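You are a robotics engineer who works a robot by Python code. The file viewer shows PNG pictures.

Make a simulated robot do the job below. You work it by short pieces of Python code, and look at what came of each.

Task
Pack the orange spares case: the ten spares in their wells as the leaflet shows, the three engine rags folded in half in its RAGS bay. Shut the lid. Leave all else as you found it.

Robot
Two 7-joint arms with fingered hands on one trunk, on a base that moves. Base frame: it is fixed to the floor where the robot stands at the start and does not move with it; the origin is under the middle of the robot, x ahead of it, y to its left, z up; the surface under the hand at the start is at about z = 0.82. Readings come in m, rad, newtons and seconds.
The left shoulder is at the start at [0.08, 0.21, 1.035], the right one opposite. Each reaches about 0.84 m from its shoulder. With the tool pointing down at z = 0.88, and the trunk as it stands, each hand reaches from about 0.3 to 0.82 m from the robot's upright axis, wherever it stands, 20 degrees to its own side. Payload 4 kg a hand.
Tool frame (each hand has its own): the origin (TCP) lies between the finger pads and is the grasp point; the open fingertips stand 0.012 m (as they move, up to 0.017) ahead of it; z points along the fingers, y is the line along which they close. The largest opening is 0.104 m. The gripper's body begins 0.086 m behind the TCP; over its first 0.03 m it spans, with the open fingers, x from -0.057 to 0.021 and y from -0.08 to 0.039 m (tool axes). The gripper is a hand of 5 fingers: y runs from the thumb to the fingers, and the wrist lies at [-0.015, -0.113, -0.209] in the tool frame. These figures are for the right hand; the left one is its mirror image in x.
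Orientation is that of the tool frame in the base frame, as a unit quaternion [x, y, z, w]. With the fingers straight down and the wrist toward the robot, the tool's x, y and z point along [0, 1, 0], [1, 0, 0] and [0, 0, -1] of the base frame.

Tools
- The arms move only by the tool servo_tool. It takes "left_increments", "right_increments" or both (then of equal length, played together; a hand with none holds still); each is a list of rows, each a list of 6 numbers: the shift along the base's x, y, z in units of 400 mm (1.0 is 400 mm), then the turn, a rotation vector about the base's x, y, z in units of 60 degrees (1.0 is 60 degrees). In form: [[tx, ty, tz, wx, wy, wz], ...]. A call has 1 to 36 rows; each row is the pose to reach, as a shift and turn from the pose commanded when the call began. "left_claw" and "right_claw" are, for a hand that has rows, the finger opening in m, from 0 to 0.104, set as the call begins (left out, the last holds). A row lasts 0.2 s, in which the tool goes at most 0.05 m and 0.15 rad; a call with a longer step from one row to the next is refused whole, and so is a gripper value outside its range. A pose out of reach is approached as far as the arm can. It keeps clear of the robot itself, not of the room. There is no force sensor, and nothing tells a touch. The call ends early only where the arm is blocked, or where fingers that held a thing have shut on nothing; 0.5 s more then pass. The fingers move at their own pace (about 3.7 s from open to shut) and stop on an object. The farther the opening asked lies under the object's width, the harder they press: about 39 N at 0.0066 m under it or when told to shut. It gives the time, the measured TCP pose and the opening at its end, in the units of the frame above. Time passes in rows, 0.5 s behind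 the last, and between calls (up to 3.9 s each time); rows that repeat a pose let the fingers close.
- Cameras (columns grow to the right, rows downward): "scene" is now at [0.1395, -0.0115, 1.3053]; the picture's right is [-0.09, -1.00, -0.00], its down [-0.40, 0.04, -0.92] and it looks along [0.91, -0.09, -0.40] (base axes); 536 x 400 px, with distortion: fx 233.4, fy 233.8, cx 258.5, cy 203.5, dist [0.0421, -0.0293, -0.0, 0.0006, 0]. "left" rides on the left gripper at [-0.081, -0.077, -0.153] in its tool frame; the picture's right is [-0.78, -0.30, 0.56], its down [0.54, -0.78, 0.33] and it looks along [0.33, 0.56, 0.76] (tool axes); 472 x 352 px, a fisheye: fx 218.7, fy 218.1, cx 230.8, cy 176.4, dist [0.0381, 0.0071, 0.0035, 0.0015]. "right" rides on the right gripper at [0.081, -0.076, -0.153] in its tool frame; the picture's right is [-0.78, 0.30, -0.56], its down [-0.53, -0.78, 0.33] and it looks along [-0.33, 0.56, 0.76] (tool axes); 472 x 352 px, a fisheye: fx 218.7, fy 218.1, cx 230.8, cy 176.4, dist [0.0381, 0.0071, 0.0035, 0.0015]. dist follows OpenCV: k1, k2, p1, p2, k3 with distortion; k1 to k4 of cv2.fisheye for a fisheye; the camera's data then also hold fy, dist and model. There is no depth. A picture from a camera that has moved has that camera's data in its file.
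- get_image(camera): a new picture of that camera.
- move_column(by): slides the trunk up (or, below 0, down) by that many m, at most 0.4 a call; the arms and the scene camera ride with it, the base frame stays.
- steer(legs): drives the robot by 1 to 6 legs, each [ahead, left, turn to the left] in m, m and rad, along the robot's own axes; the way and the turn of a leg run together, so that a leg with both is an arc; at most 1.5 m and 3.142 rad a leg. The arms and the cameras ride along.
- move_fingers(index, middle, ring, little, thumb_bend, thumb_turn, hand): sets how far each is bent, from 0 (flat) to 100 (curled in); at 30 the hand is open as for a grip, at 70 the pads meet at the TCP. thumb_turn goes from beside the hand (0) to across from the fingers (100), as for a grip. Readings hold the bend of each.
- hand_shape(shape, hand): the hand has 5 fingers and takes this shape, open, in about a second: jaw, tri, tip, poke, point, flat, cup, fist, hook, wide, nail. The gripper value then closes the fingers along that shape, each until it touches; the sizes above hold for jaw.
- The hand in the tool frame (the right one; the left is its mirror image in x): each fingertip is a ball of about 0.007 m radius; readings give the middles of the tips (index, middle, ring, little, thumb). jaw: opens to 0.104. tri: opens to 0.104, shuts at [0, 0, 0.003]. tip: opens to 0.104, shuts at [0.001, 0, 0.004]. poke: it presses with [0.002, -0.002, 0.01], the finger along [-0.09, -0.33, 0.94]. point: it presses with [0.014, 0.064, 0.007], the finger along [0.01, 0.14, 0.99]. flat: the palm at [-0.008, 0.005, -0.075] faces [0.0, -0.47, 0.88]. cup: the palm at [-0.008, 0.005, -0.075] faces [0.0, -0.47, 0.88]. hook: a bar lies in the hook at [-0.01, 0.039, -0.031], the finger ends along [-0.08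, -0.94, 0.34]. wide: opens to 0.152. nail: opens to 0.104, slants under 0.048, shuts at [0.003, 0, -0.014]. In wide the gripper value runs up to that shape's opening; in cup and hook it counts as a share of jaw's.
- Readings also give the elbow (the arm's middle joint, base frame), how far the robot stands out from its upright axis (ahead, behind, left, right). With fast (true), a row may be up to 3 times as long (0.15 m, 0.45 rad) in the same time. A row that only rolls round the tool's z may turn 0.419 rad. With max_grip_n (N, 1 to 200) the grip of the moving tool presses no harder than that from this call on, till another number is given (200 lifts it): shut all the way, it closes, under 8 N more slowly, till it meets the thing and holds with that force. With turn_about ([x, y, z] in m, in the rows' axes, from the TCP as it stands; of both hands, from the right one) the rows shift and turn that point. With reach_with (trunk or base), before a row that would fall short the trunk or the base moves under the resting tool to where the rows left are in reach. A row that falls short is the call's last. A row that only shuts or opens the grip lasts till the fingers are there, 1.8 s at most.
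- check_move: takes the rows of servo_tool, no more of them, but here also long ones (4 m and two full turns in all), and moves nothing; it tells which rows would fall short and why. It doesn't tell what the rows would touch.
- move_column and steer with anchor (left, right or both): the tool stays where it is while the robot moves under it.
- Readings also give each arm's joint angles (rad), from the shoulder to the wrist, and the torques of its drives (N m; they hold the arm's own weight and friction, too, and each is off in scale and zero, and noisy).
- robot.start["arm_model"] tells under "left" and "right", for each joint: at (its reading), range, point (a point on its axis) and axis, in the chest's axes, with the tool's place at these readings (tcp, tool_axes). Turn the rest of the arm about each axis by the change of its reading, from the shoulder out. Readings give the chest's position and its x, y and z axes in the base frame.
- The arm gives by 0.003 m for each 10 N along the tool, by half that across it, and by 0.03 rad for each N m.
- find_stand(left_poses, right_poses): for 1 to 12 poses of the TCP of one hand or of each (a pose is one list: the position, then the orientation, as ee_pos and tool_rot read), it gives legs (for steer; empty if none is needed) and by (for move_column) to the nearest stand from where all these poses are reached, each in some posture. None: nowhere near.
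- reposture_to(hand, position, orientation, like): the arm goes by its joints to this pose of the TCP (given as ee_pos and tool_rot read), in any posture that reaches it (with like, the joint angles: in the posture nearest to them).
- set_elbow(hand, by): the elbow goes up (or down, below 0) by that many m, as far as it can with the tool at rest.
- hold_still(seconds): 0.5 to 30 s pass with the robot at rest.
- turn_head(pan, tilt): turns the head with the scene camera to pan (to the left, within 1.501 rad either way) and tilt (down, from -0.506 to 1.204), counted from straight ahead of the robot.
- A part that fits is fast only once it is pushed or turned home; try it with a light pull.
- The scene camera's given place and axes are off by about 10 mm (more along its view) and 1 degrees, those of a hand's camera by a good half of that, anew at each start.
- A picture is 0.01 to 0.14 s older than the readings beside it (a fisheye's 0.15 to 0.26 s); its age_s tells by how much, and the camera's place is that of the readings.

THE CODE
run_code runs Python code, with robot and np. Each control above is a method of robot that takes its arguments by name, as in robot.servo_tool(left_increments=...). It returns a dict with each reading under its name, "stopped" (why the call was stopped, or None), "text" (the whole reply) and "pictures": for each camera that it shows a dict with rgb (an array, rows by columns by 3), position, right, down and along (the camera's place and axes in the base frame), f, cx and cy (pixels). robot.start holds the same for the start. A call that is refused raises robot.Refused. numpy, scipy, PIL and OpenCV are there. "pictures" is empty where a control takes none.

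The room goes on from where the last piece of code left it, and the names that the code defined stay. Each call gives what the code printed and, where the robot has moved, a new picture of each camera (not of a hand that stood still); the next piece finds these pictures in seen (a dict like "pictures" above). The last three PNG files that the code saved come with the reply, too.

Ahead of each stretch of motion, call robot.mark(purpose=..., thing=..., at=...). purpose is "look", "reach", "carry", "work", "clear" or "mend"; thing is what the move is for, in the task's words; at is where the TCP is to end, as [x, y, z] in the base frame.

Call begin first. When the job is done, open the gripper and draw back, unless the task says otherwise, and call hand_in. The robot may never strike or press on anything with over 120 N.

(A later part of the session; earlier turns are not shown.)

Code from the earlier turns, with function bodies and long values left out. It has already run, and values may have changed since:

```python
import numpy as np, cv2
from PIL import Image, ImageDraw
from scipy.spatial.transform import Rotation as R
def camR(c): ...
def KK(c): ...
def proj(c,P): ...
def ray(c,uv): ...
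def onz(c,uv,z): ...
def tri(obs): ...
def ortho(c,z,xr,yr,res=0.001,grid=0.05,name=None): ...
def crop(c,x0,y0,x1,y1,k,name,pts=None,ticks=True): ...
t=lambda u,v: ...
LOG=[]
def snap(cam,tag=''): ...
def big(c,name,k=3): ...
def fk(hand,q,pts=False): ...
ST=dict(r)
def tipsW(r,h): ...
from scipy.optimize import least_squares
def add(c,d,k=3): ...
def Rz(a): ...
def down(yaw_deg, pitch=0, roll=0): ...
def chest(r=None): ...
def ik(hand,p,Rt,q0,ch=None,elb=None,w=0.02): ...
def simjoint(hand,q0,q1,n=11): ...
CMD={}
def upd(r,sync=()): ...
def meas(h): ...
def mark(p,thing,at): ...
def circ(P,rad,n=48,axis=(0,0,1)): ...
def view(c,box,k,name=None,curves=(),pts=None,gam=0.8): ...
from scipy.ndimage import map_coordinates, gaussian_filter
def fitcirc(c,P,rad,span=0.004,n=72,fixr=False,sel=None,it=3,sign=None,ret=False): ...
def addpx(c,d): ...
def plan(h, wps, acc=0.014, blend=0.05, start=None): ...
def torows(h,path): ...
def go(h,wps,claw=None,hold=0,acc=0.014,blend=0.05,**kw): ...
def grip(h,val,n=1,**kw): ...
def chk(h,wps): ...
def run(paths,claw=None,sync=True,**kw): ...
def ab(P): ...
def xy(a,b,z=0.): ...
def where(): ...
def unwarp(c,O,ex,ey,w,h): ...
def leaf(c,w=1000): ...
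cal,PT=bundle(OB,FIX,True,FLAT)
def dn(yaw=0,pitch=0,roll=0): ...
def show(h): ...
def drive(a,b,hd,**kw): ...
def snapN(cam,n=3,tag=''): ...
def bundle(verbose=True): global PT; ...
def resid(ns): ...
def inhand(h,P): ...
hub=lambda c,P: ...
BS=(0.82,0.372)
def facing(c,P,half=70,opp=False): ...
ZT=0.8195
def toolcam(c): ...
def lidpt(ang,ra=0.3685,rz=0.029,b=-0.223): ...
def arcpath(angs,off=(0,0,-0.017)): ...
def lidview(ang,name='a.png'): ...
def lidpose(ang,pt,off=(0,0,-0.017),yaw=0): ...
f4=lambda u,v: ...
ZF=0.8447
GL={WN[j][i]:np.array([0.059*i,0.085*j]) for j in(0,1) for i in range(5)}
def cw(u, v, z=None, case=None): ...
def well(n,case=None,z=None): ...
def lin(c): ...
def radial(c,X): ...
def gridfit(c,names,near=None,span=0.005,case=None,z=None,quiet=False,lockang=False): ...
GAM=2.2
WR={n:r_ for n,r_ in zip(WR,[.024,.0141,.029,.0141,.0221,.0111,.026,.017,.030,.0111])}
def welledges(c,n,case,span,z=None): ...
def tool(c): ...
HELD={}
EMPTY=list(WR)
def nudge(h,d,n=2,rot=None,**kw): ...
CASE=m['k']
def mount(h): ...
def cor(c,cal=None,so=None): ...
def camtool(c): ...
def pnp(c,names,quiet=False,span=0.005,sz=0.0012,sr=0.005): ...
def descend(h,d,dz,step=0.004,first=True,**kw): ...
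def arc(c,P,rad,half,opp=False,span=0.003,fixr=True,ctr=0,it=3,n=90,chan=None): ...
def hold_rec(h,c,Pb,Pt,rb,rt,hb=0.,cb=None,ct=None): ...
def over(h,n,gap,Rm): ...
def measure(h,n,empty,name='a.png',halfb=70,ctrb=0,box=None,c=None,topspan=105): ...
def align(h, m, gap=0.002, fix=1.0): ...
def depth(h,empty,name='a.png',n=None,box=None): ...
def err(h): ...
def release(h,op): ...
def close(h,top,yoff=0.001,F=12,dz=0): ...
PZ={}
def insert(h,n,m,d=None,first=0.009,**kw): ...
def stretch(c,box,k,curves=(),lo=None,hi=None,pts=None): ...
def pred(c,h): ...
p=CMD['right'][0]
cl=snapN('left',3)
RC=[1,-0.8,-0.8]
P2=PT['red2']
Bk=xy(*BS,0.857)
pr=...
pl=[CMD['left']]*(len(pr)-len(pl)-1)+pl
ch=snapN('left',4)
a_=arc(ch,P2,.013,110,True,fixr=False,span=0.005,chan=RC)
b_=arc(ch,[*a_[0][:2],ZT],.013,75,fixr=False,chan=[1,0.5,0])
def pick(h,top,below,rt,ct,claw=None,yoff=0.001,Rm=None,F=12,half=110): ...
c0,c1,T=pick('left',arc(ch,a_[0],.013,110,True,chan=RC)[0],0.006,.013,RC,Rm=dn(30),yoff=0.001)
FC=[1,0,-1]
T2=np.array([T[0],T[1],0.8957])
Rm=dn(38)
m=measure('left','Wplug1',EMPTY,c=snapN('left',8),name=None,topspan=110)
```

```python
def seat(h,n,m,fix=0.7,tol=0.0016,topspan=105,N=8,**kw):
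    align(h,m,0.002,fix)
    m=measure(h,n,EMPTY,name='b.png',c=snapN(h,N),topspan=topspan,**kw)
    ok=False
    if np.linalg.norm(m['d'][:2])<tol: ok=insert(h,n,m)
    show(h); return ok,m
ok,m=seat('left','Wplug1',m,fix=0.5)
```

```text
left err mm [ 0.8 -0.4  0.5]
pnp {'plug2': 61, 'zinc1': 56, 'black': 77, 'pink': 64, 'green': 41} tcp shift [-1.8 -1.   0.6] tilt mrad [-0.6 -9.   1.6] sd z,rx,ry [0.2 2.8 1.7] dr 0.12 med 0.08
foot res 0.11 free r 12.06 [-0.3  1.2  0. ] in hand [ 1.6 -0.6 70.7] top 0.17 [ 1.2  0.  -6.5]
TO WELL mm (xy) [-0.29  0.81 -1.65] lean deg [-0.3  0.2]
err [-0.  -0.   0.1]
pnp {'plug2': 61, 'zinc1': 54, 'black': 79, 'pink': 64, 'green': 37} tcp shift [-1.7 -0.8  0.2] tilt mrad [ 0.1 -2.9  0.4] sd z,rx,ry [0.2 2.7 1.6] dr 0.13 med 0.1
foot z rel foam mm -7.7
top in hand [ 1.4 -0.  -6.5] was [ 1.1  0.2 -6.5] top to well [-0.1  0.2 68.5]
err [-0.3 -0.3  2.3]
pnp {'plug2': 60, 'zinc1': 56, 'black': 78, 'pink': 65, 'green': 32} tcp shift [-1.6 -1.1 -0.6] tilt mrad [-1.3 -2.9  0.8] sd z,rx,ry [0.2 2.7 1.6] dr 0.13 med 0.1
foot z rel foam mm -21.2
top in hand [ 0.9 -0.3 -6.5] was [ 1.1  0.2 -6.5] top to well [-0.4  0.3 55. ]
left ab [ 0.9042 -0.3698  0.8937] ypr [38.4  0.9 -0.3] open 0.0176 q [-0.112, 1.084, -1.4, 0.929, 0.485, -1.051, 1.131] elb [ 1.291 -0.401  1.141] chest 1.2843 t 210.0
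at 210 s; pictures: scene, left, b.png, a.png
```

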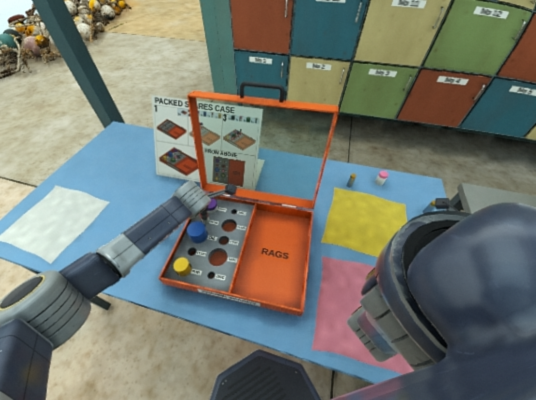

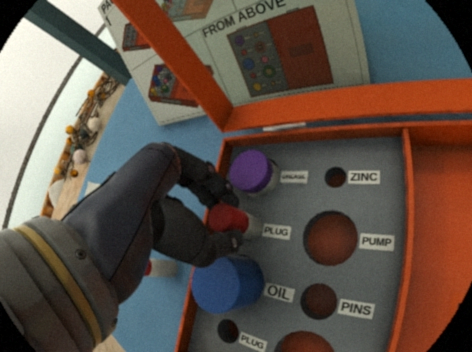

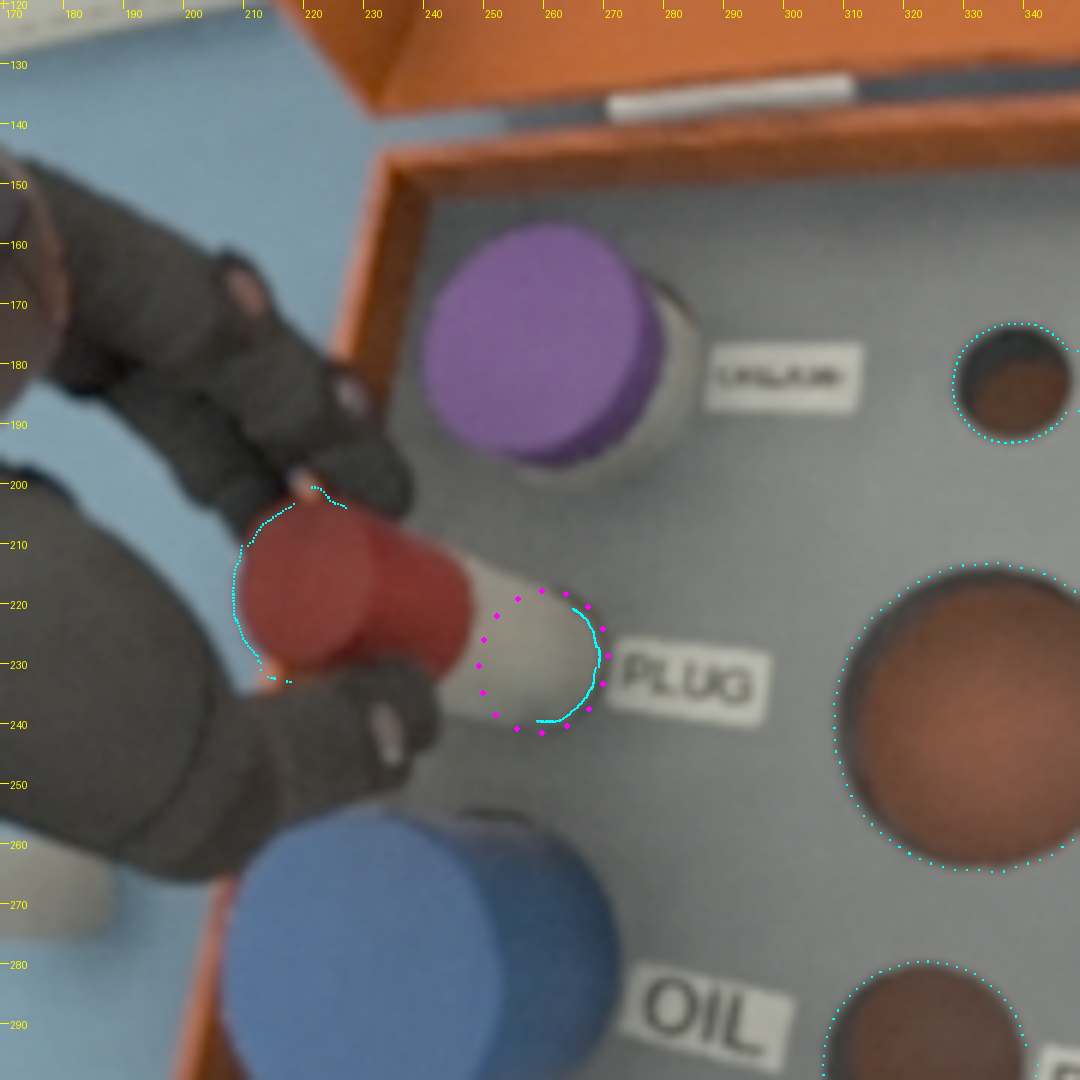

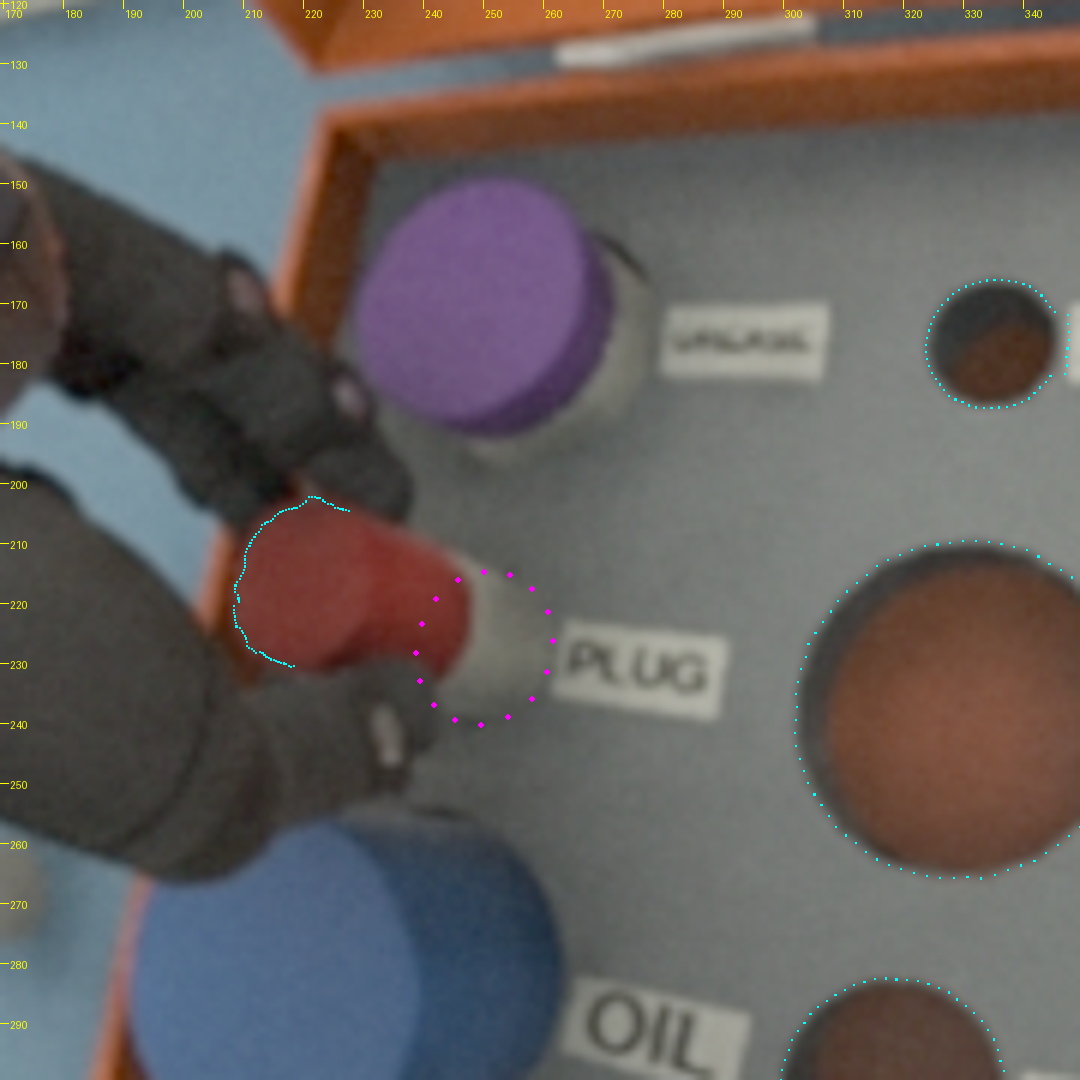

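```python
EMPTY.remove('Wplug1')
mark('clear','red plug',well('Wplug1',z=0.94))
release('left',0.037)
P1=PT['red1']; p=CMD['left'][0]
mark('reach','second red plug',P1+[0,0,-0.006])
go('left',[(p+[0,0,0.055],None,0.02),(P1+[0,0,0.065],dn(40)),(P1+[0,0,0.035],None,0.015)],claw=0.04,hold=1,blend=0.025)
ch=snapN('left',4); a_=arc(ch,P1,.013,110,True,span=0.005,chan=RC); print(P1,a_)
assert np.linalg.norm(a_[0]-P1)<0.005 and a_[2]<0.3
c0,c1,T=pick('left',a_[0],0.006,.013,RC,Rm=dn(40),yoff=0.001)
T2=np.array([T[0],T[1],0.8957])
hold_rec('left',c1,arc(c1,[*T[:2],ZT-0.001],.013,75,chan=FC)[0],arc(c1,T2,.013,110,True,chan=RC)[0],.013,.013,-0.001,None,RC)
Image.fromarray(np.hstack([stretch(c,(195,180,285,265),8,c['arcs']) for c in (c0,c1)])).save('b.png')
assert 0.014<ST['left_opening']<0.024
Rm=dn(53)
mark('carry','red plug into the front PLUG well',over('left','Wplug2',-0.022,Rm))
go('left',[(CMD['left'][0]+[0,0,0.09],None,0.03),(over('left','Wplug2',0.065,Rm),Rm),(over('left','Wplug2',0.004,Rm)+[0.001,0.0005,0],Rm,0.015)],hold=1,blend=0.03)
show('left')
m=measure('left','Wplug2',EMPTY,c=snapN('left',8),name=None,topspan=110)
Image.fromarray(stretch(m,(195,170,315,280),8,m['arcs'],pts=circ(well('Wplug2'),WR['Wplug2'],16))).save('a.png')
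```

```text
left err mm [-0.2  0.2  0.3]
[ 1.0492 -0.3688  0.8944] (array([ 1.0496, -0.3692,  0.8944]), 13.0, 0.1)
left err mm [-0.1 -0.1 -0.1]
top in hand before closing [-1.6 -0.5 -6.1] (13.0, 0.11)
left err mm [ 0.2 -0.   0.2]
left ab [ 0.9949 -0.4974  0.8885] ypr [40.2 -0.1 -0.3] open 0.0173 q [0.337, 1.019, -1.447, 1.145, 0.529, -0.99, 0.901] elb [ 1.393 -0.46   1.125] chest 1.284 t 217.2
[[-0.0094, 0.0133, 0.0046], [0.0104, 0.0159, 0.0041]] [-0.0009, -0.0178, 0.0024]
in hand: foot [ 2.7  0.7 70. ] top [ 2.4  1.4 -7.2]
left err mm [ 0.3  0.2 -0.1]
left ab [ 1.0208 -0.3618  0.9176] ypr [53.1 -0.   0.1] open 0.0163 q [0.175, 0.984, -1.511, 1.477, 0.339, -1.482, 1.457] elb [ 1.358 -0.438  1.118] chest 1.2843 t 220.2
pnp {'zinc1': 56, 'black': 79, 'pink': 64, 'green': 85, 'zinc2': 55} tcp shift [-1.8 -0.7  0.6] tilt mrad [ 8.8 -7.7  1.8] sd z,rx,ry [0.5 5.9 1.4] dr 0.14 med 0.08
foot res 0.17 free r 12.32 [-0.3  0.8  0. ] in hand [ 2.9  0.9 70. ] top 0.28 [ 2.7  0.8 -7.2]
TO WELL mm (xy) [ 0.23  0.01 -4.5 ] lean deg [-0.6 -0.3]
at 220 s; pictures: scene, left, b.png, a.png
```

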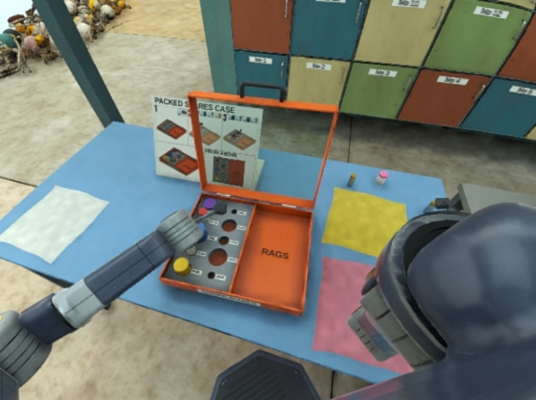

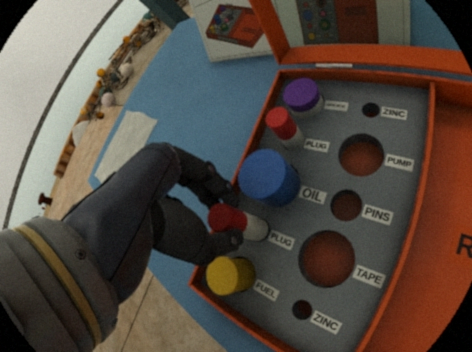

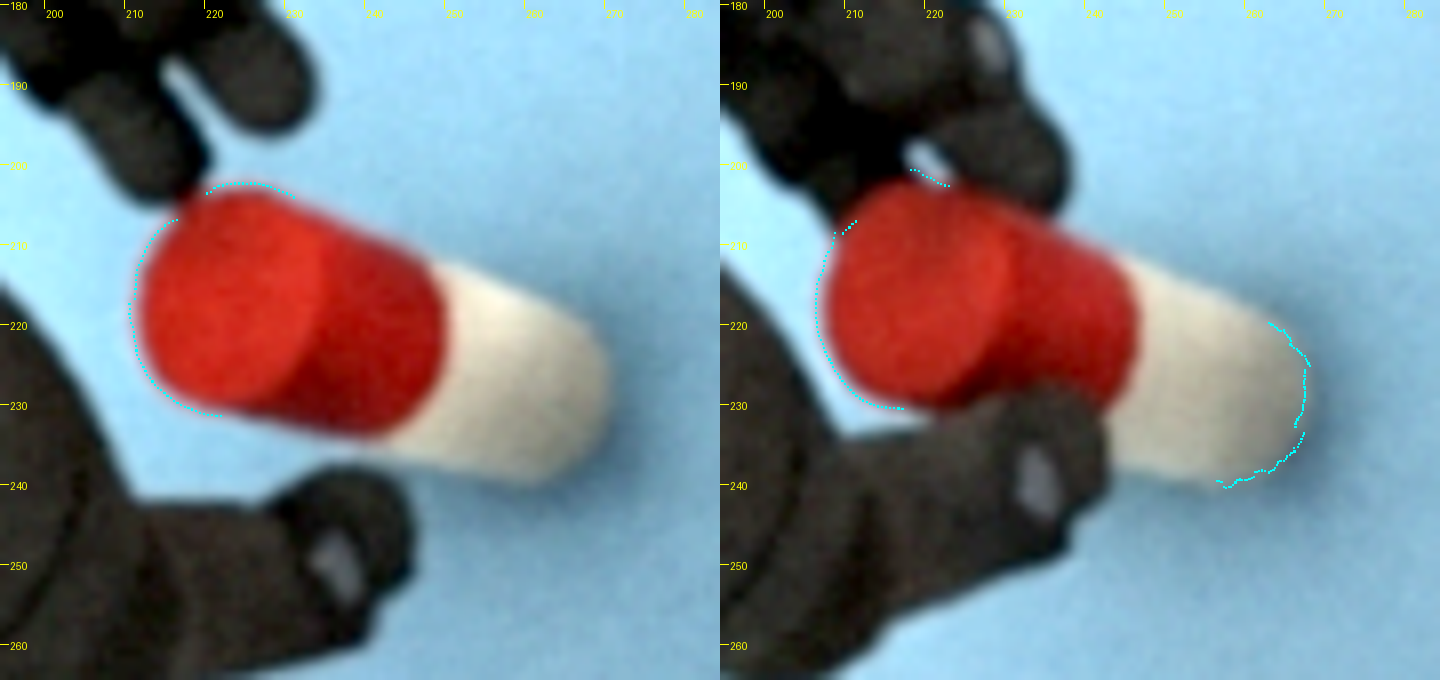

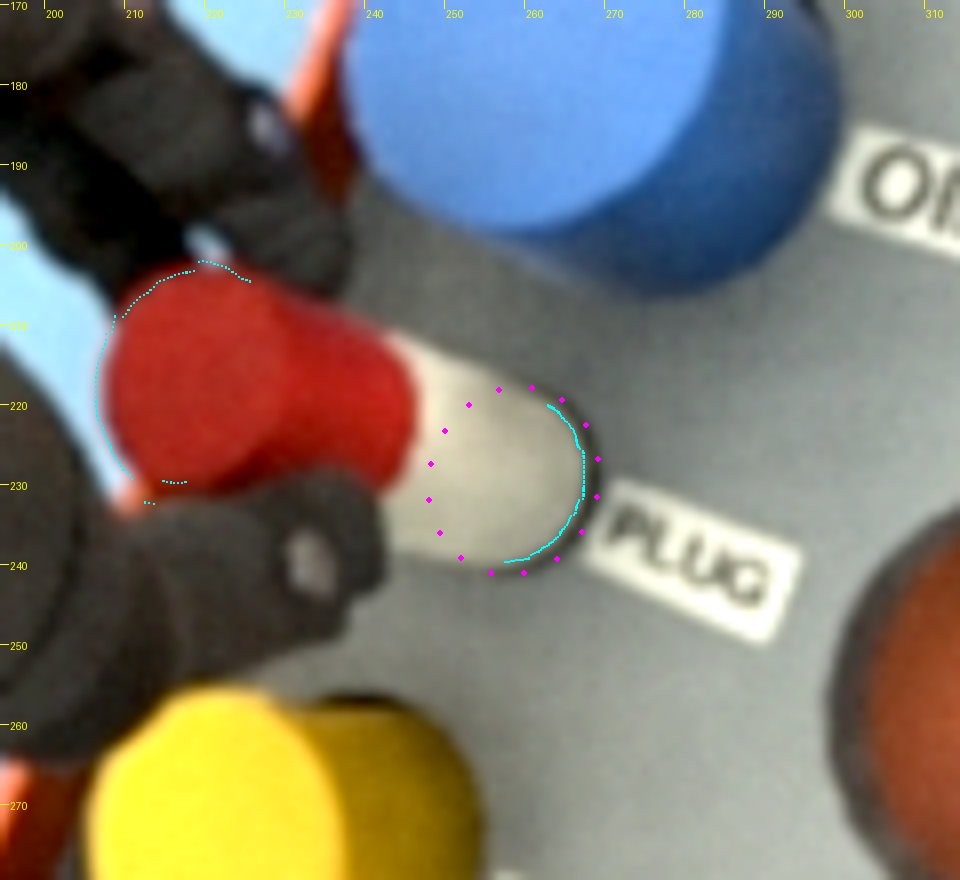

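```python
HELD['left']['b']=m['hb'];HELD['left']['t']=m['ht']
ok=insert('left','Wplug2',m,first=0.0115); show('left')
```

```text
err [-0.9 -0.4  0. ]
pnp {'zinc1': 55, 'black': 78, 'pink': 64, 'green': 84, 'zinc2': 54} tcp shift [-1.1 -0.8  0.8] tilt mrad [ 2.7 -1.5  0.6] sd z,rx,ry [0.4 4.1 1.2] dr 0.13 med 0.1
foot z rel foam mm -6.7
top in hand [ 3.2  0.1 -7.2] was [ 2.7  0.8 -7.2] top to well [-0.2 -0.3 69.5]
err [-0.3 -0.5  2.5]
pnp {'zinc1': 56, 'black': 79, 'pink': 65, 'green': 84, 'zinc2': 54} tcp shift [-1.7 -0.3 -0.3] tilt mrad [ 2.8 -3.8  1. ] sd z,rx,ry [0.3 4.  1.1] dr 0.13 med 0.09
foot z rel foam mm -20.8
top in hand [ 2.1  0.4 -7.2] was [ 2.7  0.8 -7.2] top to well [-1.3  0.3 55.4]
left ab [ 1.0206 -0.3622  0.8932] ypr [53.1  0.2  0.1] open 0.0166 q [0.173, 0.941, -1.534, 1.428, 0.295, -1.424, 1.47] elb [ 1.362 -0.431  1.107] chest 1.2844 t 222.6
at 223 s; pictures: scene, left, a.png
```

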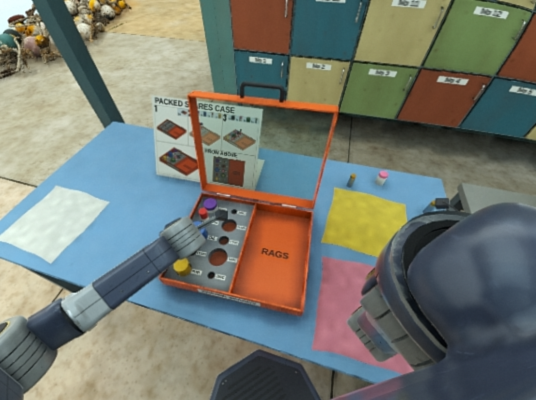

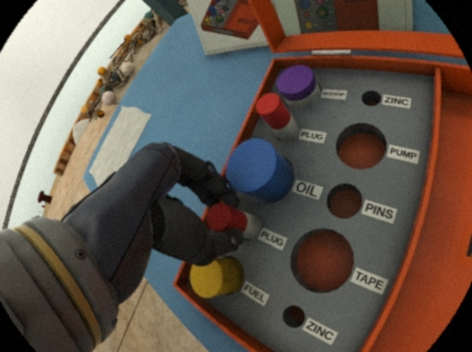

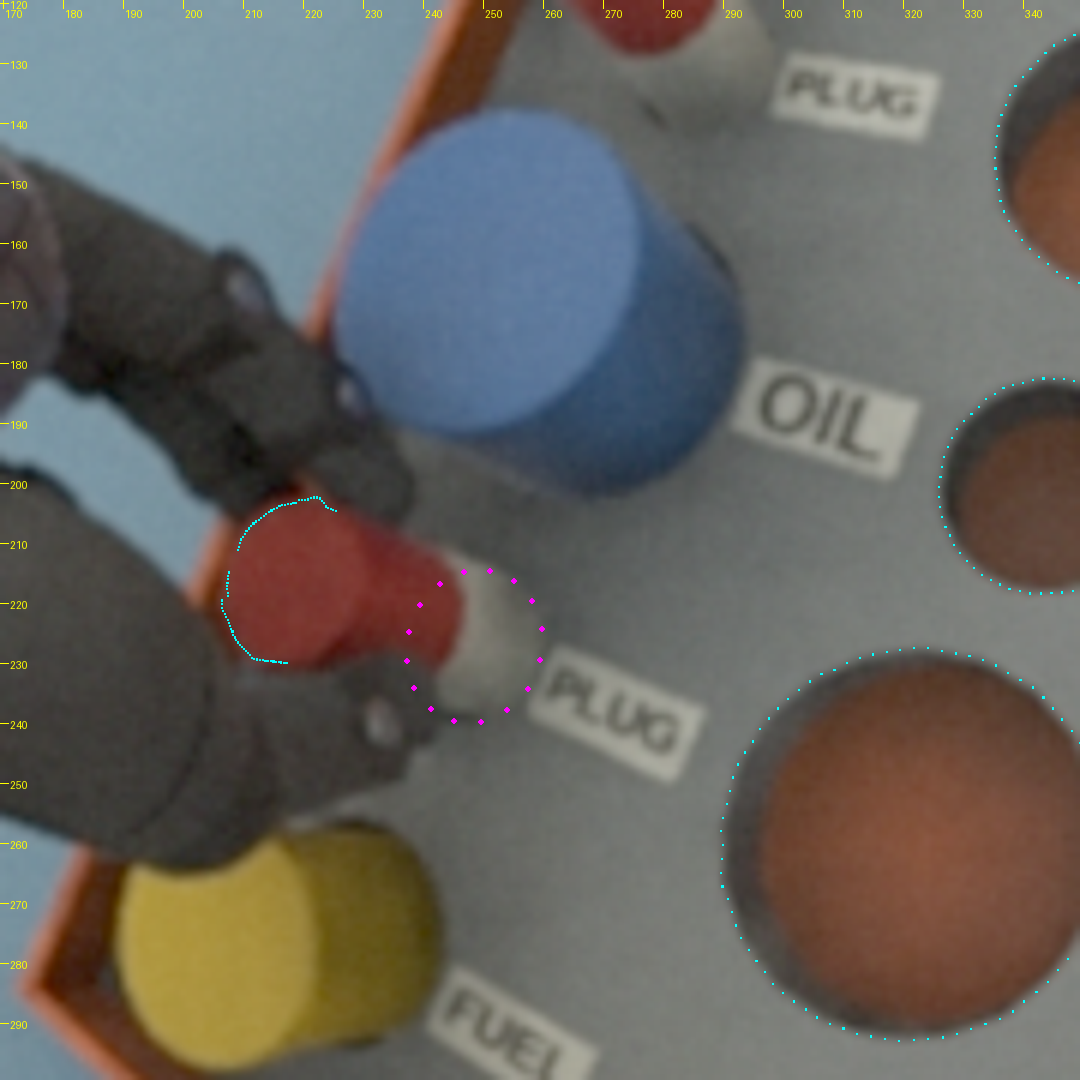

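```python
EMPTY.remove('Wplug2')
mark('clear','red plug',xy(1.08,-0.56,1.10))
release('left',0.036)
p=CMD['left'][0]
go('left',[(p+[0,0,0.055],None,0.02),(xy(1.08,-0.56,1.10),dn(20))],hold=1)
show('left')
refs=[c for c in LOG if 'fixpose' in c]
def uvof(X):
    c_,s_=np.cos(CASE[2]),np.sin(CASE[2]); d=np.atleast_2d(X)[:,:2]-CASE[:2]; return np.c_[d[:,0]*c_+d[:,1]*s_,-d[:,0]*s_+d[:,1]*c_]
def caseortho(c,res=0.0004,z=None,ur=(-0.05,0.29),vr=(-0.055,0.17)):
    O=cw(ur[0],vr[0],z); return unwarp(c,O,cw(ur[0],vr[1],z)-O,cw(ur[1],vr[0],z)-O,int((vr[1]-vr[0])/res),int((ur[1]-ur[0])/res))
LAB={n:np.array([GL[n][0]-0.0075,GL[n][0]+0.0075,GL[n][1]+WR[n]+0.0015,GL[n][1]+WR[n]+0.0325]) for n in WR}
def labedges(c,n,span=0.0025):
    u0,u1,v0,v1=LAB[n]; out=[]; s=np.linspace(-span,span,31)
    for side,(ax,val,sg) in enumerate(((0,u0,-1),(0,u1,1),(1,v0,-1),(1,v1,1))):
        if side==2: continue
        tt=np.linspace(v0+0.003,v1-0.002,14) if ax==0 else np.linspace(u0+0.002,u1-0.002,8)
        UV=np.zeros((len(tt),31,2)); UV[...,ax]=val+sg*s[None]; UV[...,1-ax]=tt[:,None]
        c_,s_=np.cos(CASE[2]),np.sin(CASE[2]); X=np.stack([CASE[0]+c_*UV[...,0]-s_*UV[...,1],CASE[1]+s_*UV[...,0]+c_*UV[...,1],np.full(UV.shape[:2],ZF)],-1)
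        V,ok=radial(c,X); Lm=V.mean(-1); g=np.maximum(-np.gradient(gaussian_filter(Lm,(0,1.0)),axis=1),0); j=g[:,2:-2].argmax(1)+2; k=np.arange(len(tt)); gm=g[k,j]
        w_=np.maximum(g-0.5*gm[:,None],0)*(np.abs(np.arange(31)[None]-j[:,None])<9); jj=(w_*np.arange(31)).sum(1)/np.maximum(w_.sum(1),1e-9)
        V=np.maximum(V,0)**(1/GAM); o=V[k,np.minimum(j+10,30)]; i=V[k,np.maximum(j-7,0)]
        ok&=(j>3)&(j<27)&(i.mean(1)>1.25*o.mean(1))&(o.mean(1)>0.45*i.mean(1))&(np.abs(o[:,0]-o[:,1])<0.2*o[:,1])&(np.abs(o[:,2]-o[:,1])<0.25*o[:,1])&(np.abs(i[:,2]-i[:,1])<0.3*i[:,1])
        E=X[:,0]+(X[:,-1]-X[:,0])*(jj/30)[:,None]
        if ok.sum()>=4: out.append((side,E[ok]))
    return out
for it in range(2):
    for n in WR:
        vals={0:[],1:[],3:[]}
        for c in refs:
            if len(c['E'])<5: continue
            for side,E in labedges(c,n,0.003): vals[side].append(np.median(uvof(E)[:,0 if side<2 else 1]))
        for sd_,v in vals.items():
            if len(v)>=2: LAB[n][sd_]=np.median(v)
        if it: print(n,((LAB[n]-GL[n][[0,0,1,1]])*1000).round(1),[(len(v),round(float(np.std(v))*1000,2)) for v in vals.values() if v])
im=Image.fromarray(caseortho(refs[-4])); dr=ImageDraw.Draw(im)
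for n in WR:
    u0,u1,v0,v1=LAB[n]; dr.rectangle([(v0+.055)/.0004,(u0+.05)/.0004,(v1+.055)/.0004,(u1+.05)/.0004],outline='red')
im.save('a.png')
```

```text
left err mm [-0.7 -0.1 -0.7]
left ab [ 1.0792 -0.56    1.0993] ypr [19.9  0.1  0.2] open 0.0362 q [0.688, 1.339, -1.196, 1.426, 1.14, -1.26, 0.202] elb [ 1.476 -0.513  1.208] chest 1.2838 t 227.3
Wpurple [-6.8  6.3 25.5 56. ] [(14, 0.61), (16, 0.14), (16, 0.12)]
Wplug1 [-6.7  6.4 15.6 46.1] [(16, 0.34), (16, 0.11), (16, 0.09)]
Wblue [-6.8  6.8 30.5 60.9] [(18, 0.3), (21, 0.13), (21, 0.16)]
Wplug2 [-6.6  6.4 15.6 46. ] [(19, 0.16), (16, 0.15), (17, 0.09)]
Wyellow [-6.6  6.5 23.6 53.8] [(12, 0.08), (12, 0.08), (12, 0.15)]
Wzinc1 [-7.3  6.6 12.6 43.1] [(20, 0.54), (21, 0.23), (18, 0.21)]
Wblack [-7.1  6.3 27.5 58.1] [(16, 0.34), (16, 0.11), (16, 0.14)]
Wpink [-6.9  6.5 18.5 49.1] [(16, 0.26), (16, 0.11), (11, 0.07)]
Wgreen [-6.7  6.4 31.5 62.1] [(7, 0.15), (7, 0.12), (7, 0.03)]
Wzinc2 [-6.6  6.6 12.6 43.1] [(7, 0.08), (7, 0.13), (7, 0.05)]
at 227 s; pictures: scene, left, a.png
```

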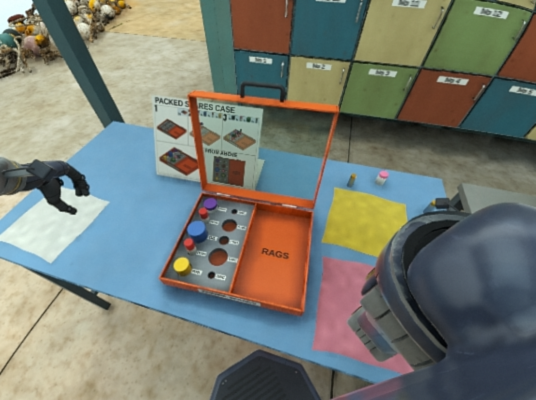

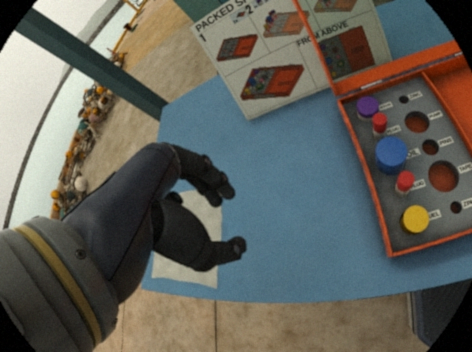

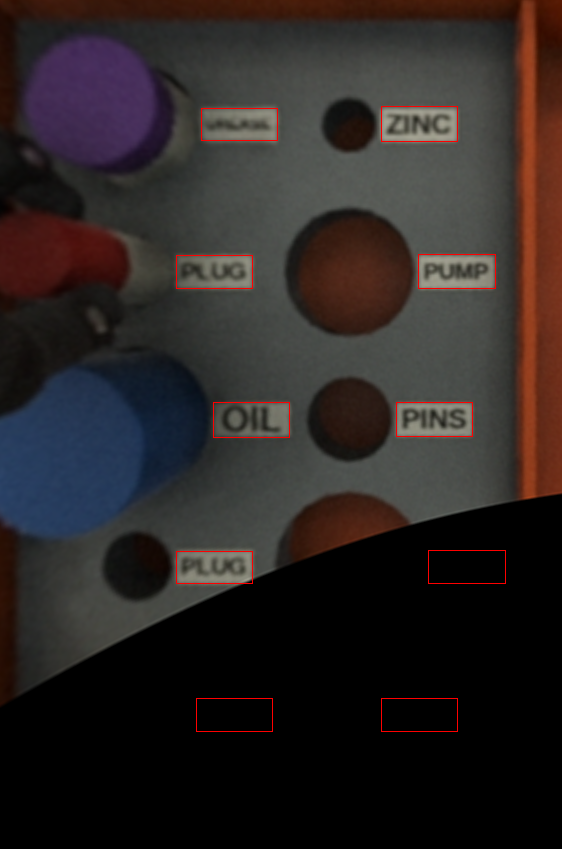

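```python
for n in WR: LAB[n]=np.array([GL[n][0]-0.0066,GL[n][0]+0.0065,GL[n][1]+WR[n]+0.002,GL[n][1]+WR[n]+0.032])
def pnp(c,names,quiet=False,sz=0.0012,sr=0.004,near=None):
    c.pop('fixpose',None); cc=cor(c); p1,M1=cc['position'],camR(cc); tp1,_=camtool(c); c['fixpose']=(p1,M1); x=np.zeros(7)
    def pose(x):
        Q=R.from_rotvec(x[3:6]); return tp1+Q.apply(p1-tp1)+x[:3],M1@Q.as_matrix().T
    for it,sp in enumerate((0.005,0.0035,0.003,0.003)):
        E={n:welledges(c,n,CASE,sp) for n in names}; E={n:e for n,e in E.items() if len(e)>5}
        LE=[(n,sd_,e) for n in WR for sd_,e in labedges(c,n,min(sp,0.004))]
        pc,Mc=c['fixpose']; wt=lambda P:1/(1+(np.linalg.norm(P[:,:2]-tp1[:2],axis=1)/0.15)**2)
        Ew=np.vstack([e for e in E.values()]+[np.zeros((0,3))]); rays=(Ew-pc)@Mc.T; ctr=np.vstack([np.tile(well(n)[:2],(len(e),1)) for n,e in E.items()]+[np.zeros((0,2))]); rr=np.concatenate([[WR[n]]*len(e) for n,e in E.items()]+[[]])
        El=np.vstack([e for _,_,e in LE]+[np.zeros((0,3))]); rl=(El-pc)@Mc.T; axl=np.concatenate([[0 if sd_<2 else 1]*len(e) for _,sd_,e in LE]+[[]]).astype(int); vl=np.concatenate([[LAB[n][sd_]]*len(e) for n,sd_,e in LE]+[[]])
        def f(x):
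            p,M=pose(x); d=rays@M; X=p+d*((ZF-p[2])/d[:,2])[:,None]; d=rl@M; Y_=uvof(p+d*((ZF-p[2])/d[:,2])[:,None]) if len(rl) else np.zeros((0,2))
            return np.r_[(np.linalg.norm(X[:,:2]-ctr,axis=1)-rr-x[6])/0.0003*wt(Ew),(Y_[np.arange(len(axl)),axl]-vl)/0.0003*wt(El),x[:2]/0.01,x[2]/sz,x[3:5]/sr,x[5]/0.01,x[6]/0.0002]
        o=least_squares(f,x,loss='cauchy',f_scale=1.5 if it else 4,x_scale=0.001); x=o.x; c['fixpose']=pose(x)
    sd=np.sqrt(np.diag(np.linalg.pinv(o.jac.T@o.jac))); c['E']=dict(E); c['E']['lab']=El
    if not quiet: print('pnp wells',len(Ew),'labels',len(El),'shift',(x[:3]*1000).round(1),'tilt',(x[3:6]*1000).round(1),'sd',(sd[:3]*1000).round(2),'med',(np.median(np.abs(o.fun))*.3).round(2))
    c['shift']=x[:3]
cc=dict(refs[-4]); pnp(cc,['Wzinc1','Wblack','Wpink','Wgreen']); pnp(cc,[])
cc=dict([c for c in refs if c['cam']=='right'][-2]); pnp(cc,['Wplug2','Wzinc1','Wblack','Wpink','Wgreen']); pnp(cc,[])
ch=snapN('right',4); HC=[1,0.5,-0.5]
Bk=arc(ch,np.array([*Bk[:2],0.8575]),.0043,180,span=0.006,chan=HC); print(Bk); Bk=Bk[0]
view(ch,(160,190,240,270),10,'a.png',ch['arcs']+[circ([*Bk[:2],0.856],.024),circ([*Bk[:2],ZT],.024)],gam=0.5)
```

```text
pnp wells 230 labels 238 shift [-1.5 -1.3 -1. ] tilt [ 1.6 -0.4  0.6] sd [0.1  0.14 0.21] med 0.06
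pnp wells 0 labels 239 shift [-1.5 -1.1 -0.9] tilt [-0.4 -0.6  1.2] sd [0.12 0.16 0.22] med 0.05
pnp wells 263 labels 182 shift [0.2 0.6 0.7] tilt [-8.5  0.   1.3] sd [0.07 0.13 0.23] med 0.09
pnp wells 0 labels 188 shift [0.  0.5 0.5] tilt [-6.9 -0.8  0.4] sd [0.13 0.21 0.37] med 0.08
(array([0.7665, 0.475 , 0.8575]), 4.3, 0.74)
at 227 s; pictures: a.png
```

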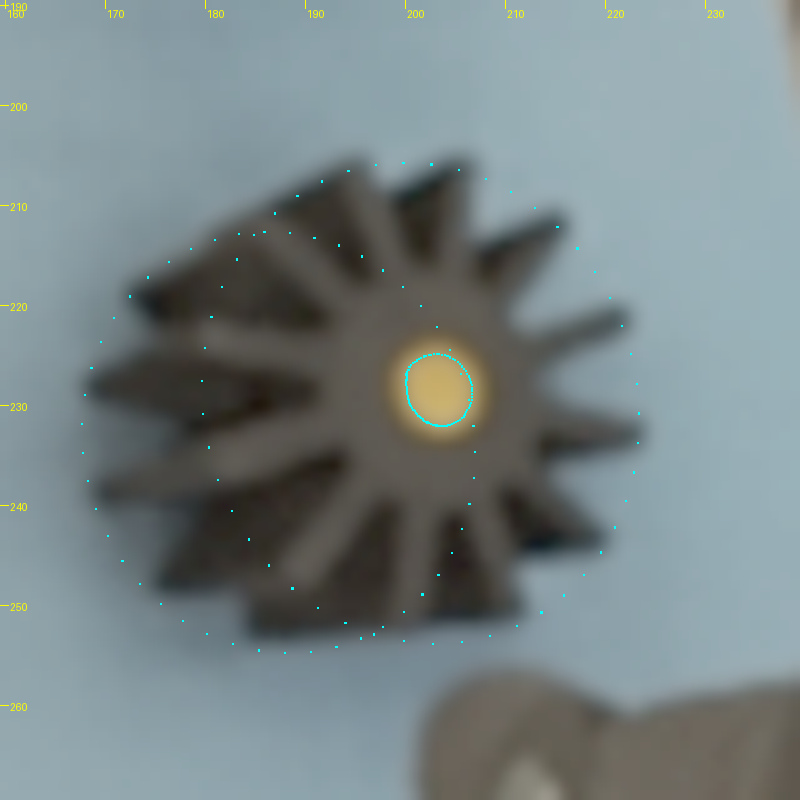

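```python
import inspect
print(EMPTY,WR,PZ, GL)
cs=snapN('scene',4); cr=snapN('right',4)
big(cs,2,'s.png') if False else None
from PIL import Image
Image.fromarray(cs['rgb']).resize((1072,800),Image.LANCZOS).save('s.png')
Image.fromarray(cr['rgb']).resize((944,704),Image.LANCZOS).save('r.png')
```

```text
['Wzinc1', 'Wblack', 'Wpink', 'Wgreen', 'Wzinc2'] {'Wpurple': 0.024, 'Wplug1': 0.0141, 'Wblue': 0.029, 'Wplug2': 0.0141, 'Wyellow': 0.0221, 'Wzinc1': 0.0111, 'Wblack': 0.026, 'Wpink': 0.017, 'Wgreen': 0.03, 'Wzinc2': 0.0111} {'right': np.float64(0.874), 'left': np.float64(0.8885)} {'Wpurple': array([0., 0.]), 'Wplug1': array([0.059, 0.   ]), 'Wblue': array([0.118, 0.   ]), 'Wplug2': array([0.177, 0.   ]), 'Wyellow': array([0.236, 0.   ]), 'Wzinc1': array([0.   , 0.085]), 'Wblack': array([0.059, 0.085]), 'Wpink': array([0.118, 0.085]), 'Wgreen': array([0.177, 0.085]), 'Wzinc2': array([0.236, 0.085])}
at 227 s; pictures: s.png, r.png
```

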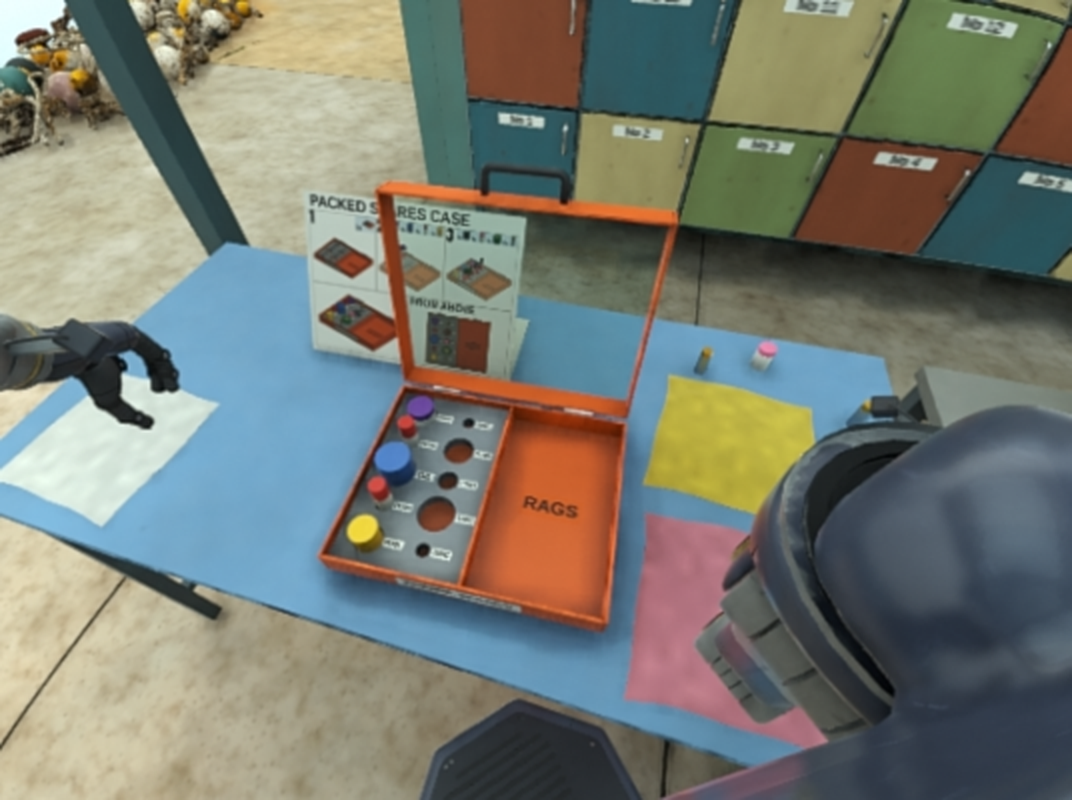

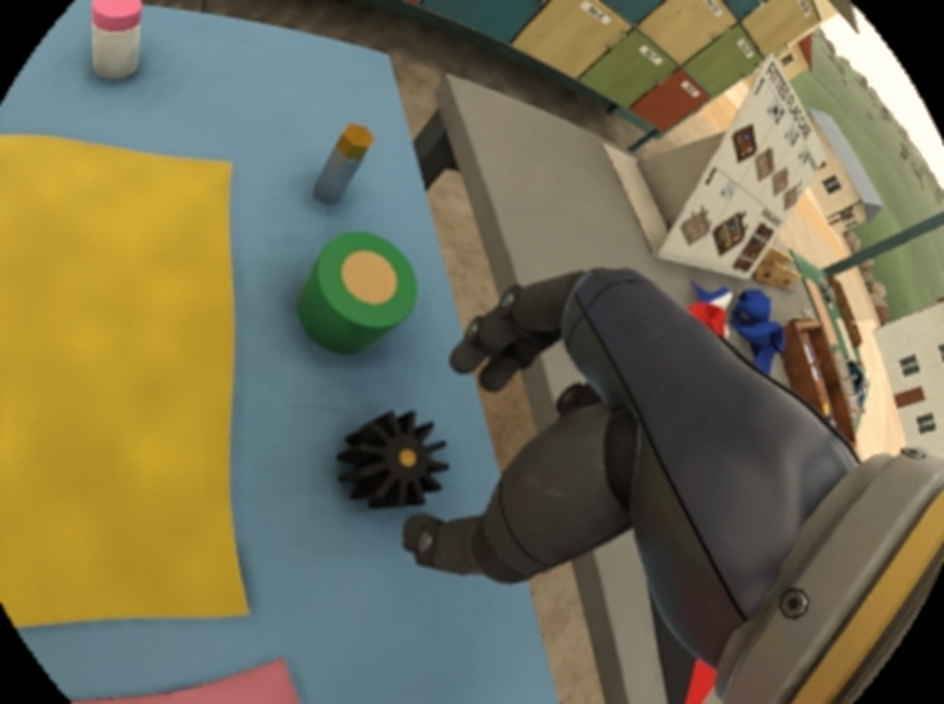

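```python
print(ST['right_fingertips']); show('right'); print(ab(Bk))
print({k:(v if not hasattr(v,'shape') or np.size(v)<10 else None) for k,v in ST.items() if 'right' in k})
view(cr,(150,185,250,285),9,'a.png',[circ(np.array([Bk[0],Bk[1],0.856]),0.024,60),circ(np.array([Bk[0],Bk[1],ZT]),0.024,60)],[Bk],gam=0.5)
```

```text
[[0.0089, 0.0383, 0.0044], [-0.0093, 0.0392, 0.0041], [-0.0251, -0.0084, -0.0561], [-0.037, -0.0091, -0.062], [0.0, -0.0405, 0.0021]]
right ab [0.8198 0.3718 0.9027] ypr [-37.7   0.1  -0.2] open 0.064 q [1.557, 0.344, -0.051, 1.562, 0.052, -1.258, -0.058] elb [1.129 0.133 0.995] chest 1.2838 t 227.3
[[0.8209 0.3733 0.8575]]
{'right_ee_pos': [0.7656, 0.4734, 0.9027], 'right_tool_rot': [-0.497, 0.868, 0.002, 0.001], 'right_opening': 0.064, 'right_shape': 'tri', 'right_bend': [46.0, 45.0, 95.0, 96.0, 45.0, 100.0], 'right_fingertips': [[0.0089, 0.0383, 0.0044], [-0.0093, 0.0392, 0.0041], [-0.0251, -0.0084, -0.0561], [-0.037, -0.0091, -0.062], [0.0, -0.0405, 0.0021]], 'right_joint angles': [1.557, 0.344, -0.051, 1.562, 0.052, -1.258, -0.058], 'right_joint torques': [0.21, 6.89, 0.32, 5.62, 0.03, 0.56, -0.08], 'right_elbow': [1.103, 0.276, 0.995], "right joints allow a turn about the tool's z of": [2.793, -2.443]}
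at 227 s; pictures: a.png
```

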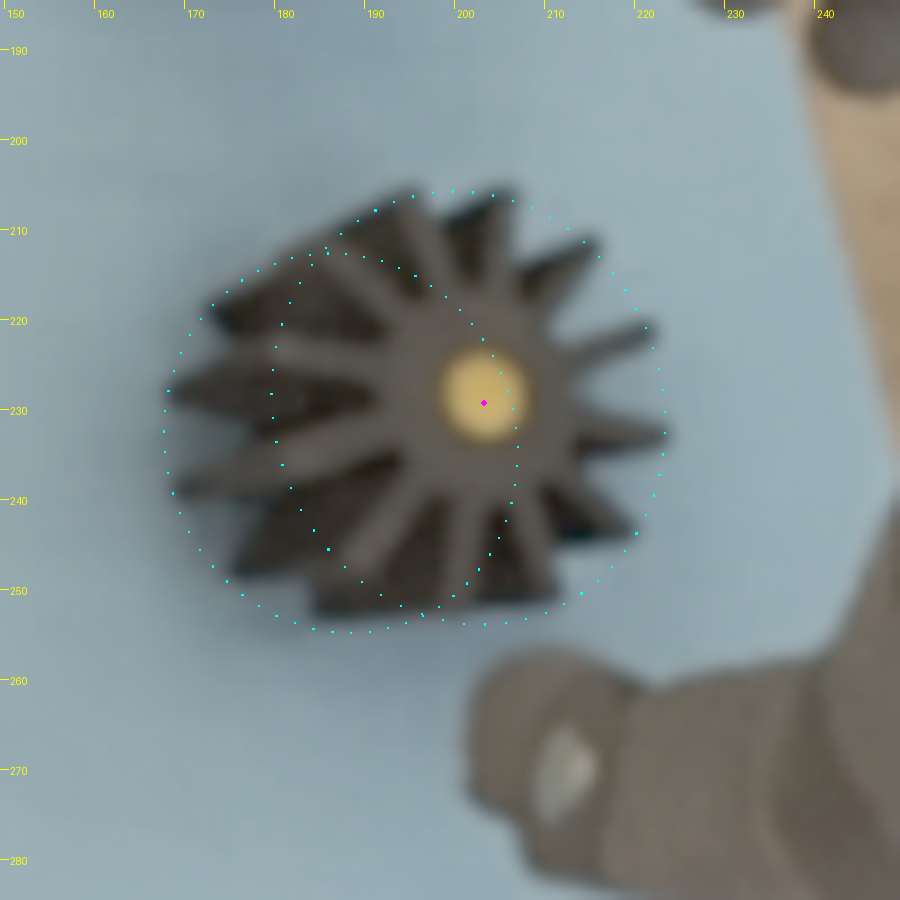

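```python
h='right'
a0=arc(cr,Bk,0.004,179,chan=HC,span=0.002,fixr=False); print(a0, (a0[0]-Bk)*1000)
Hb=a0[0]
mark('reach','impeller',[Hb[0],Hb[1],0.8535])
c0,c1,T=pick(h,Hb,0.8575-0.8535,0.0042,HC,yoff=0.001,half=179)
a1=arc(c1,T,0.0042,179,chan=HC,span=0.003); print(a1,(inhand(h,a1[0])*1000).round(1))
view(c1,(150,130,300,280),6,'a.png',[circ(np.array([a1[0][0],a1[0][1],0.856]),0.024,60),circ(np.array([a1[0][0],a1[0][1],ZT]),0.024,60)],[a1[0]],gam=0.5)
```

```text
(array([0.7657, 0.4753, 0.8575]), 3.59, 0.09) [-0.8004  0.2424  0.    ]
right err mm [ 0.7 -0.5 -0.4]
top in hand before closing [ 0.2  1.7 -4.4] (4.2, 0.14)
right err mm [-0.2 -0.6  0.5]
right ab [0.8206 0.3722 0.8536] ypr [-37.7   0.1  -0.2] open 0.0403 q [1.55, 0.291, -0.04, 1.457, 0.052, -1.1, -0.072] elb [1.14  0.121 0.991] chest 1.2838 t 231.4
[[0.0092, 0.0269, 0.0033], [-0.0097, 0.0253, 0.0036]] [-0.0002, -0.0307, 0.0027]
(array([0.7659, 0.4758, 0.8575]), 4.2, 0.3) [-1.4  1.4 -3.9]
at 231 s; pictures: scene, right, a.png
```

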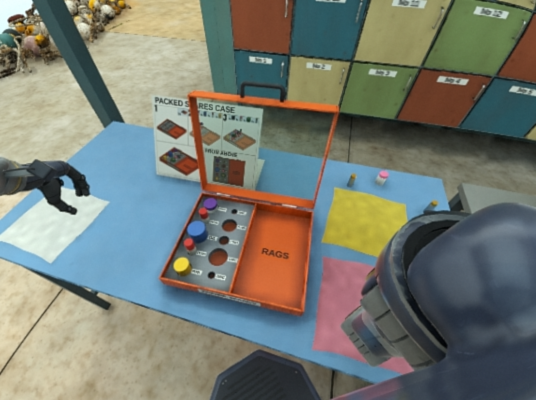

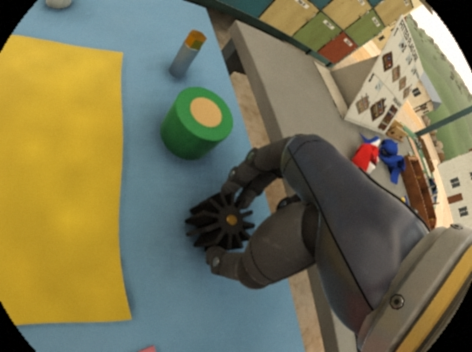

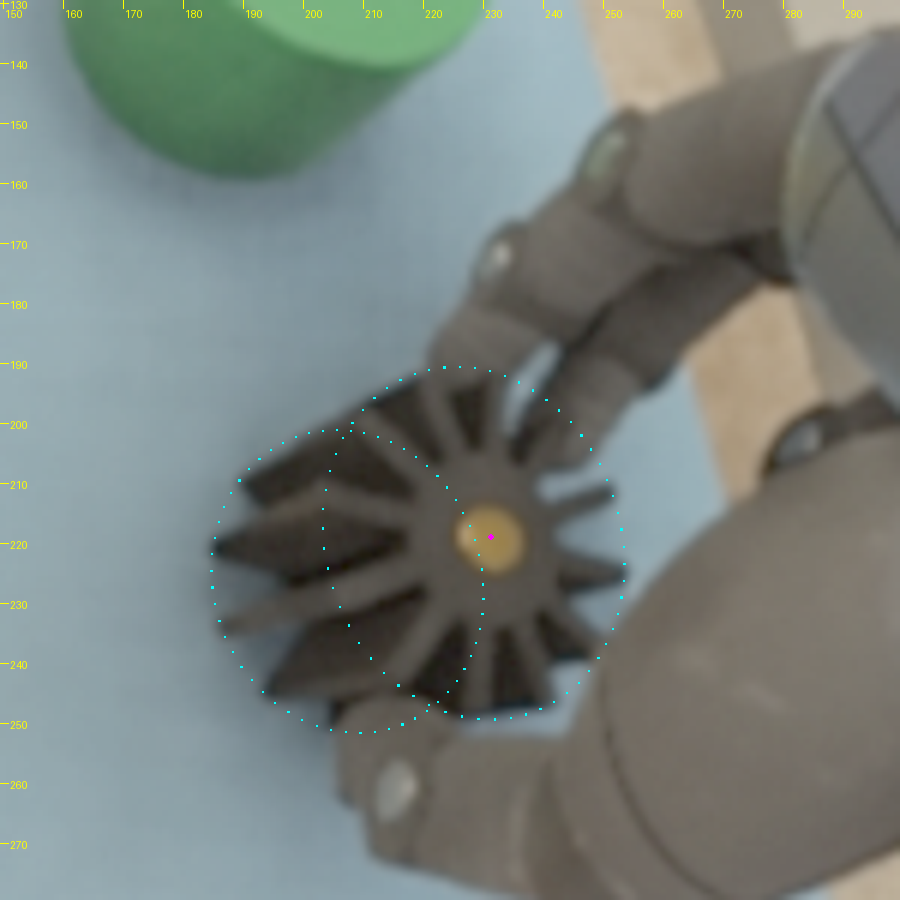

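```python
Hc=a1[0].copy()
hold_rec(h,c1,np.array([Hc[0],Hc[1],ZT]),Hc,0.024,0.0042,0.,None,HC)
Rw=dn(55); n='Wblack'; P=over(h,n,0.004,Rw); print(ab(P))
mark('carry','impeller',over(h,n,-0.021,Rw))
p0=CMD[h][0]
wps=[(p0+[0,0,0.085],None,0.025),(xy(0.92,0.08,0.965),dn(15),0.042),(P+[0,0,0.06],Rw,0.042),(P,None,0.012)]
chk(h,wps)
go(h,wps,hold=1); show(h)
def imp(name='a.png',N=6):
    c=snapN(h,N); c['arcs']=[]; pnp(c,[e for e in EMPTY if e!='Wblack']); p,Rm=camtool(c); H=HELD[h]
    t_=arc(c,p+Rm.apply(H['t']),0.0042,179,chan=HC)[0]; b=p+Rm.apply(H['b']); t0=p+Rm.apply(H['t'])
    print('hub moved in hand',(Rm.inv().apply(t_-t0)*1000).round(1),'foot to well',((well('Wblack')-b)*1000).round(1),'hub to well',((well('Wblack')-t_)*1000).round(1))
    view(c,(140,140,290,290),6,name,[circ(t0-[0,0,0.0015],0.024,60),circ(b,0.024,60)],circ(well('Wblack'),0.026,24),gam=0.45); c['d']=well('Wblack')-b; return c
m=imp()
```

```text
in hand: foot [-0.8  1.2 33.9] top [-1.   1.3 -4.1]
[[ 0.8995 -0.2863  0.8826]]
every row is in reach
right fingertips at the last pose, as now bent (base frame): [[0.924, -0.197, 0.878], [0.909, -0.187, 0.878], [0.909, -0.152, 0.947], [0.898, -0.146, 0.952], [0.943, -0.141, 0.879]]
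right err mm [-0.3  0.2 -1.3]
right ab [ 0.8992 -0.286   0.8813] ypr [55.  -0.1  0.1] open 0.0403 q [0.641, 0.401, -0.906, 1.564, 0.241, -1.166, 0.134] elb [1.081 0.076 1.003] chest 1.2841 t 237.8
pnp wells 214 labels 207 shift [ 1.6  0.  -0.5] tilt [ 4.3  0.9 -0.5] sd [0.06 0.09 0.09] med 0.08
hub moved in hand [ 0.1 -0.7  0. ] foot to well [-1.2 -1.1 -1.9] hub to well [ -1.2  -1.4 -39.9]
at 238 s; pictures: scene, right, a.png
```

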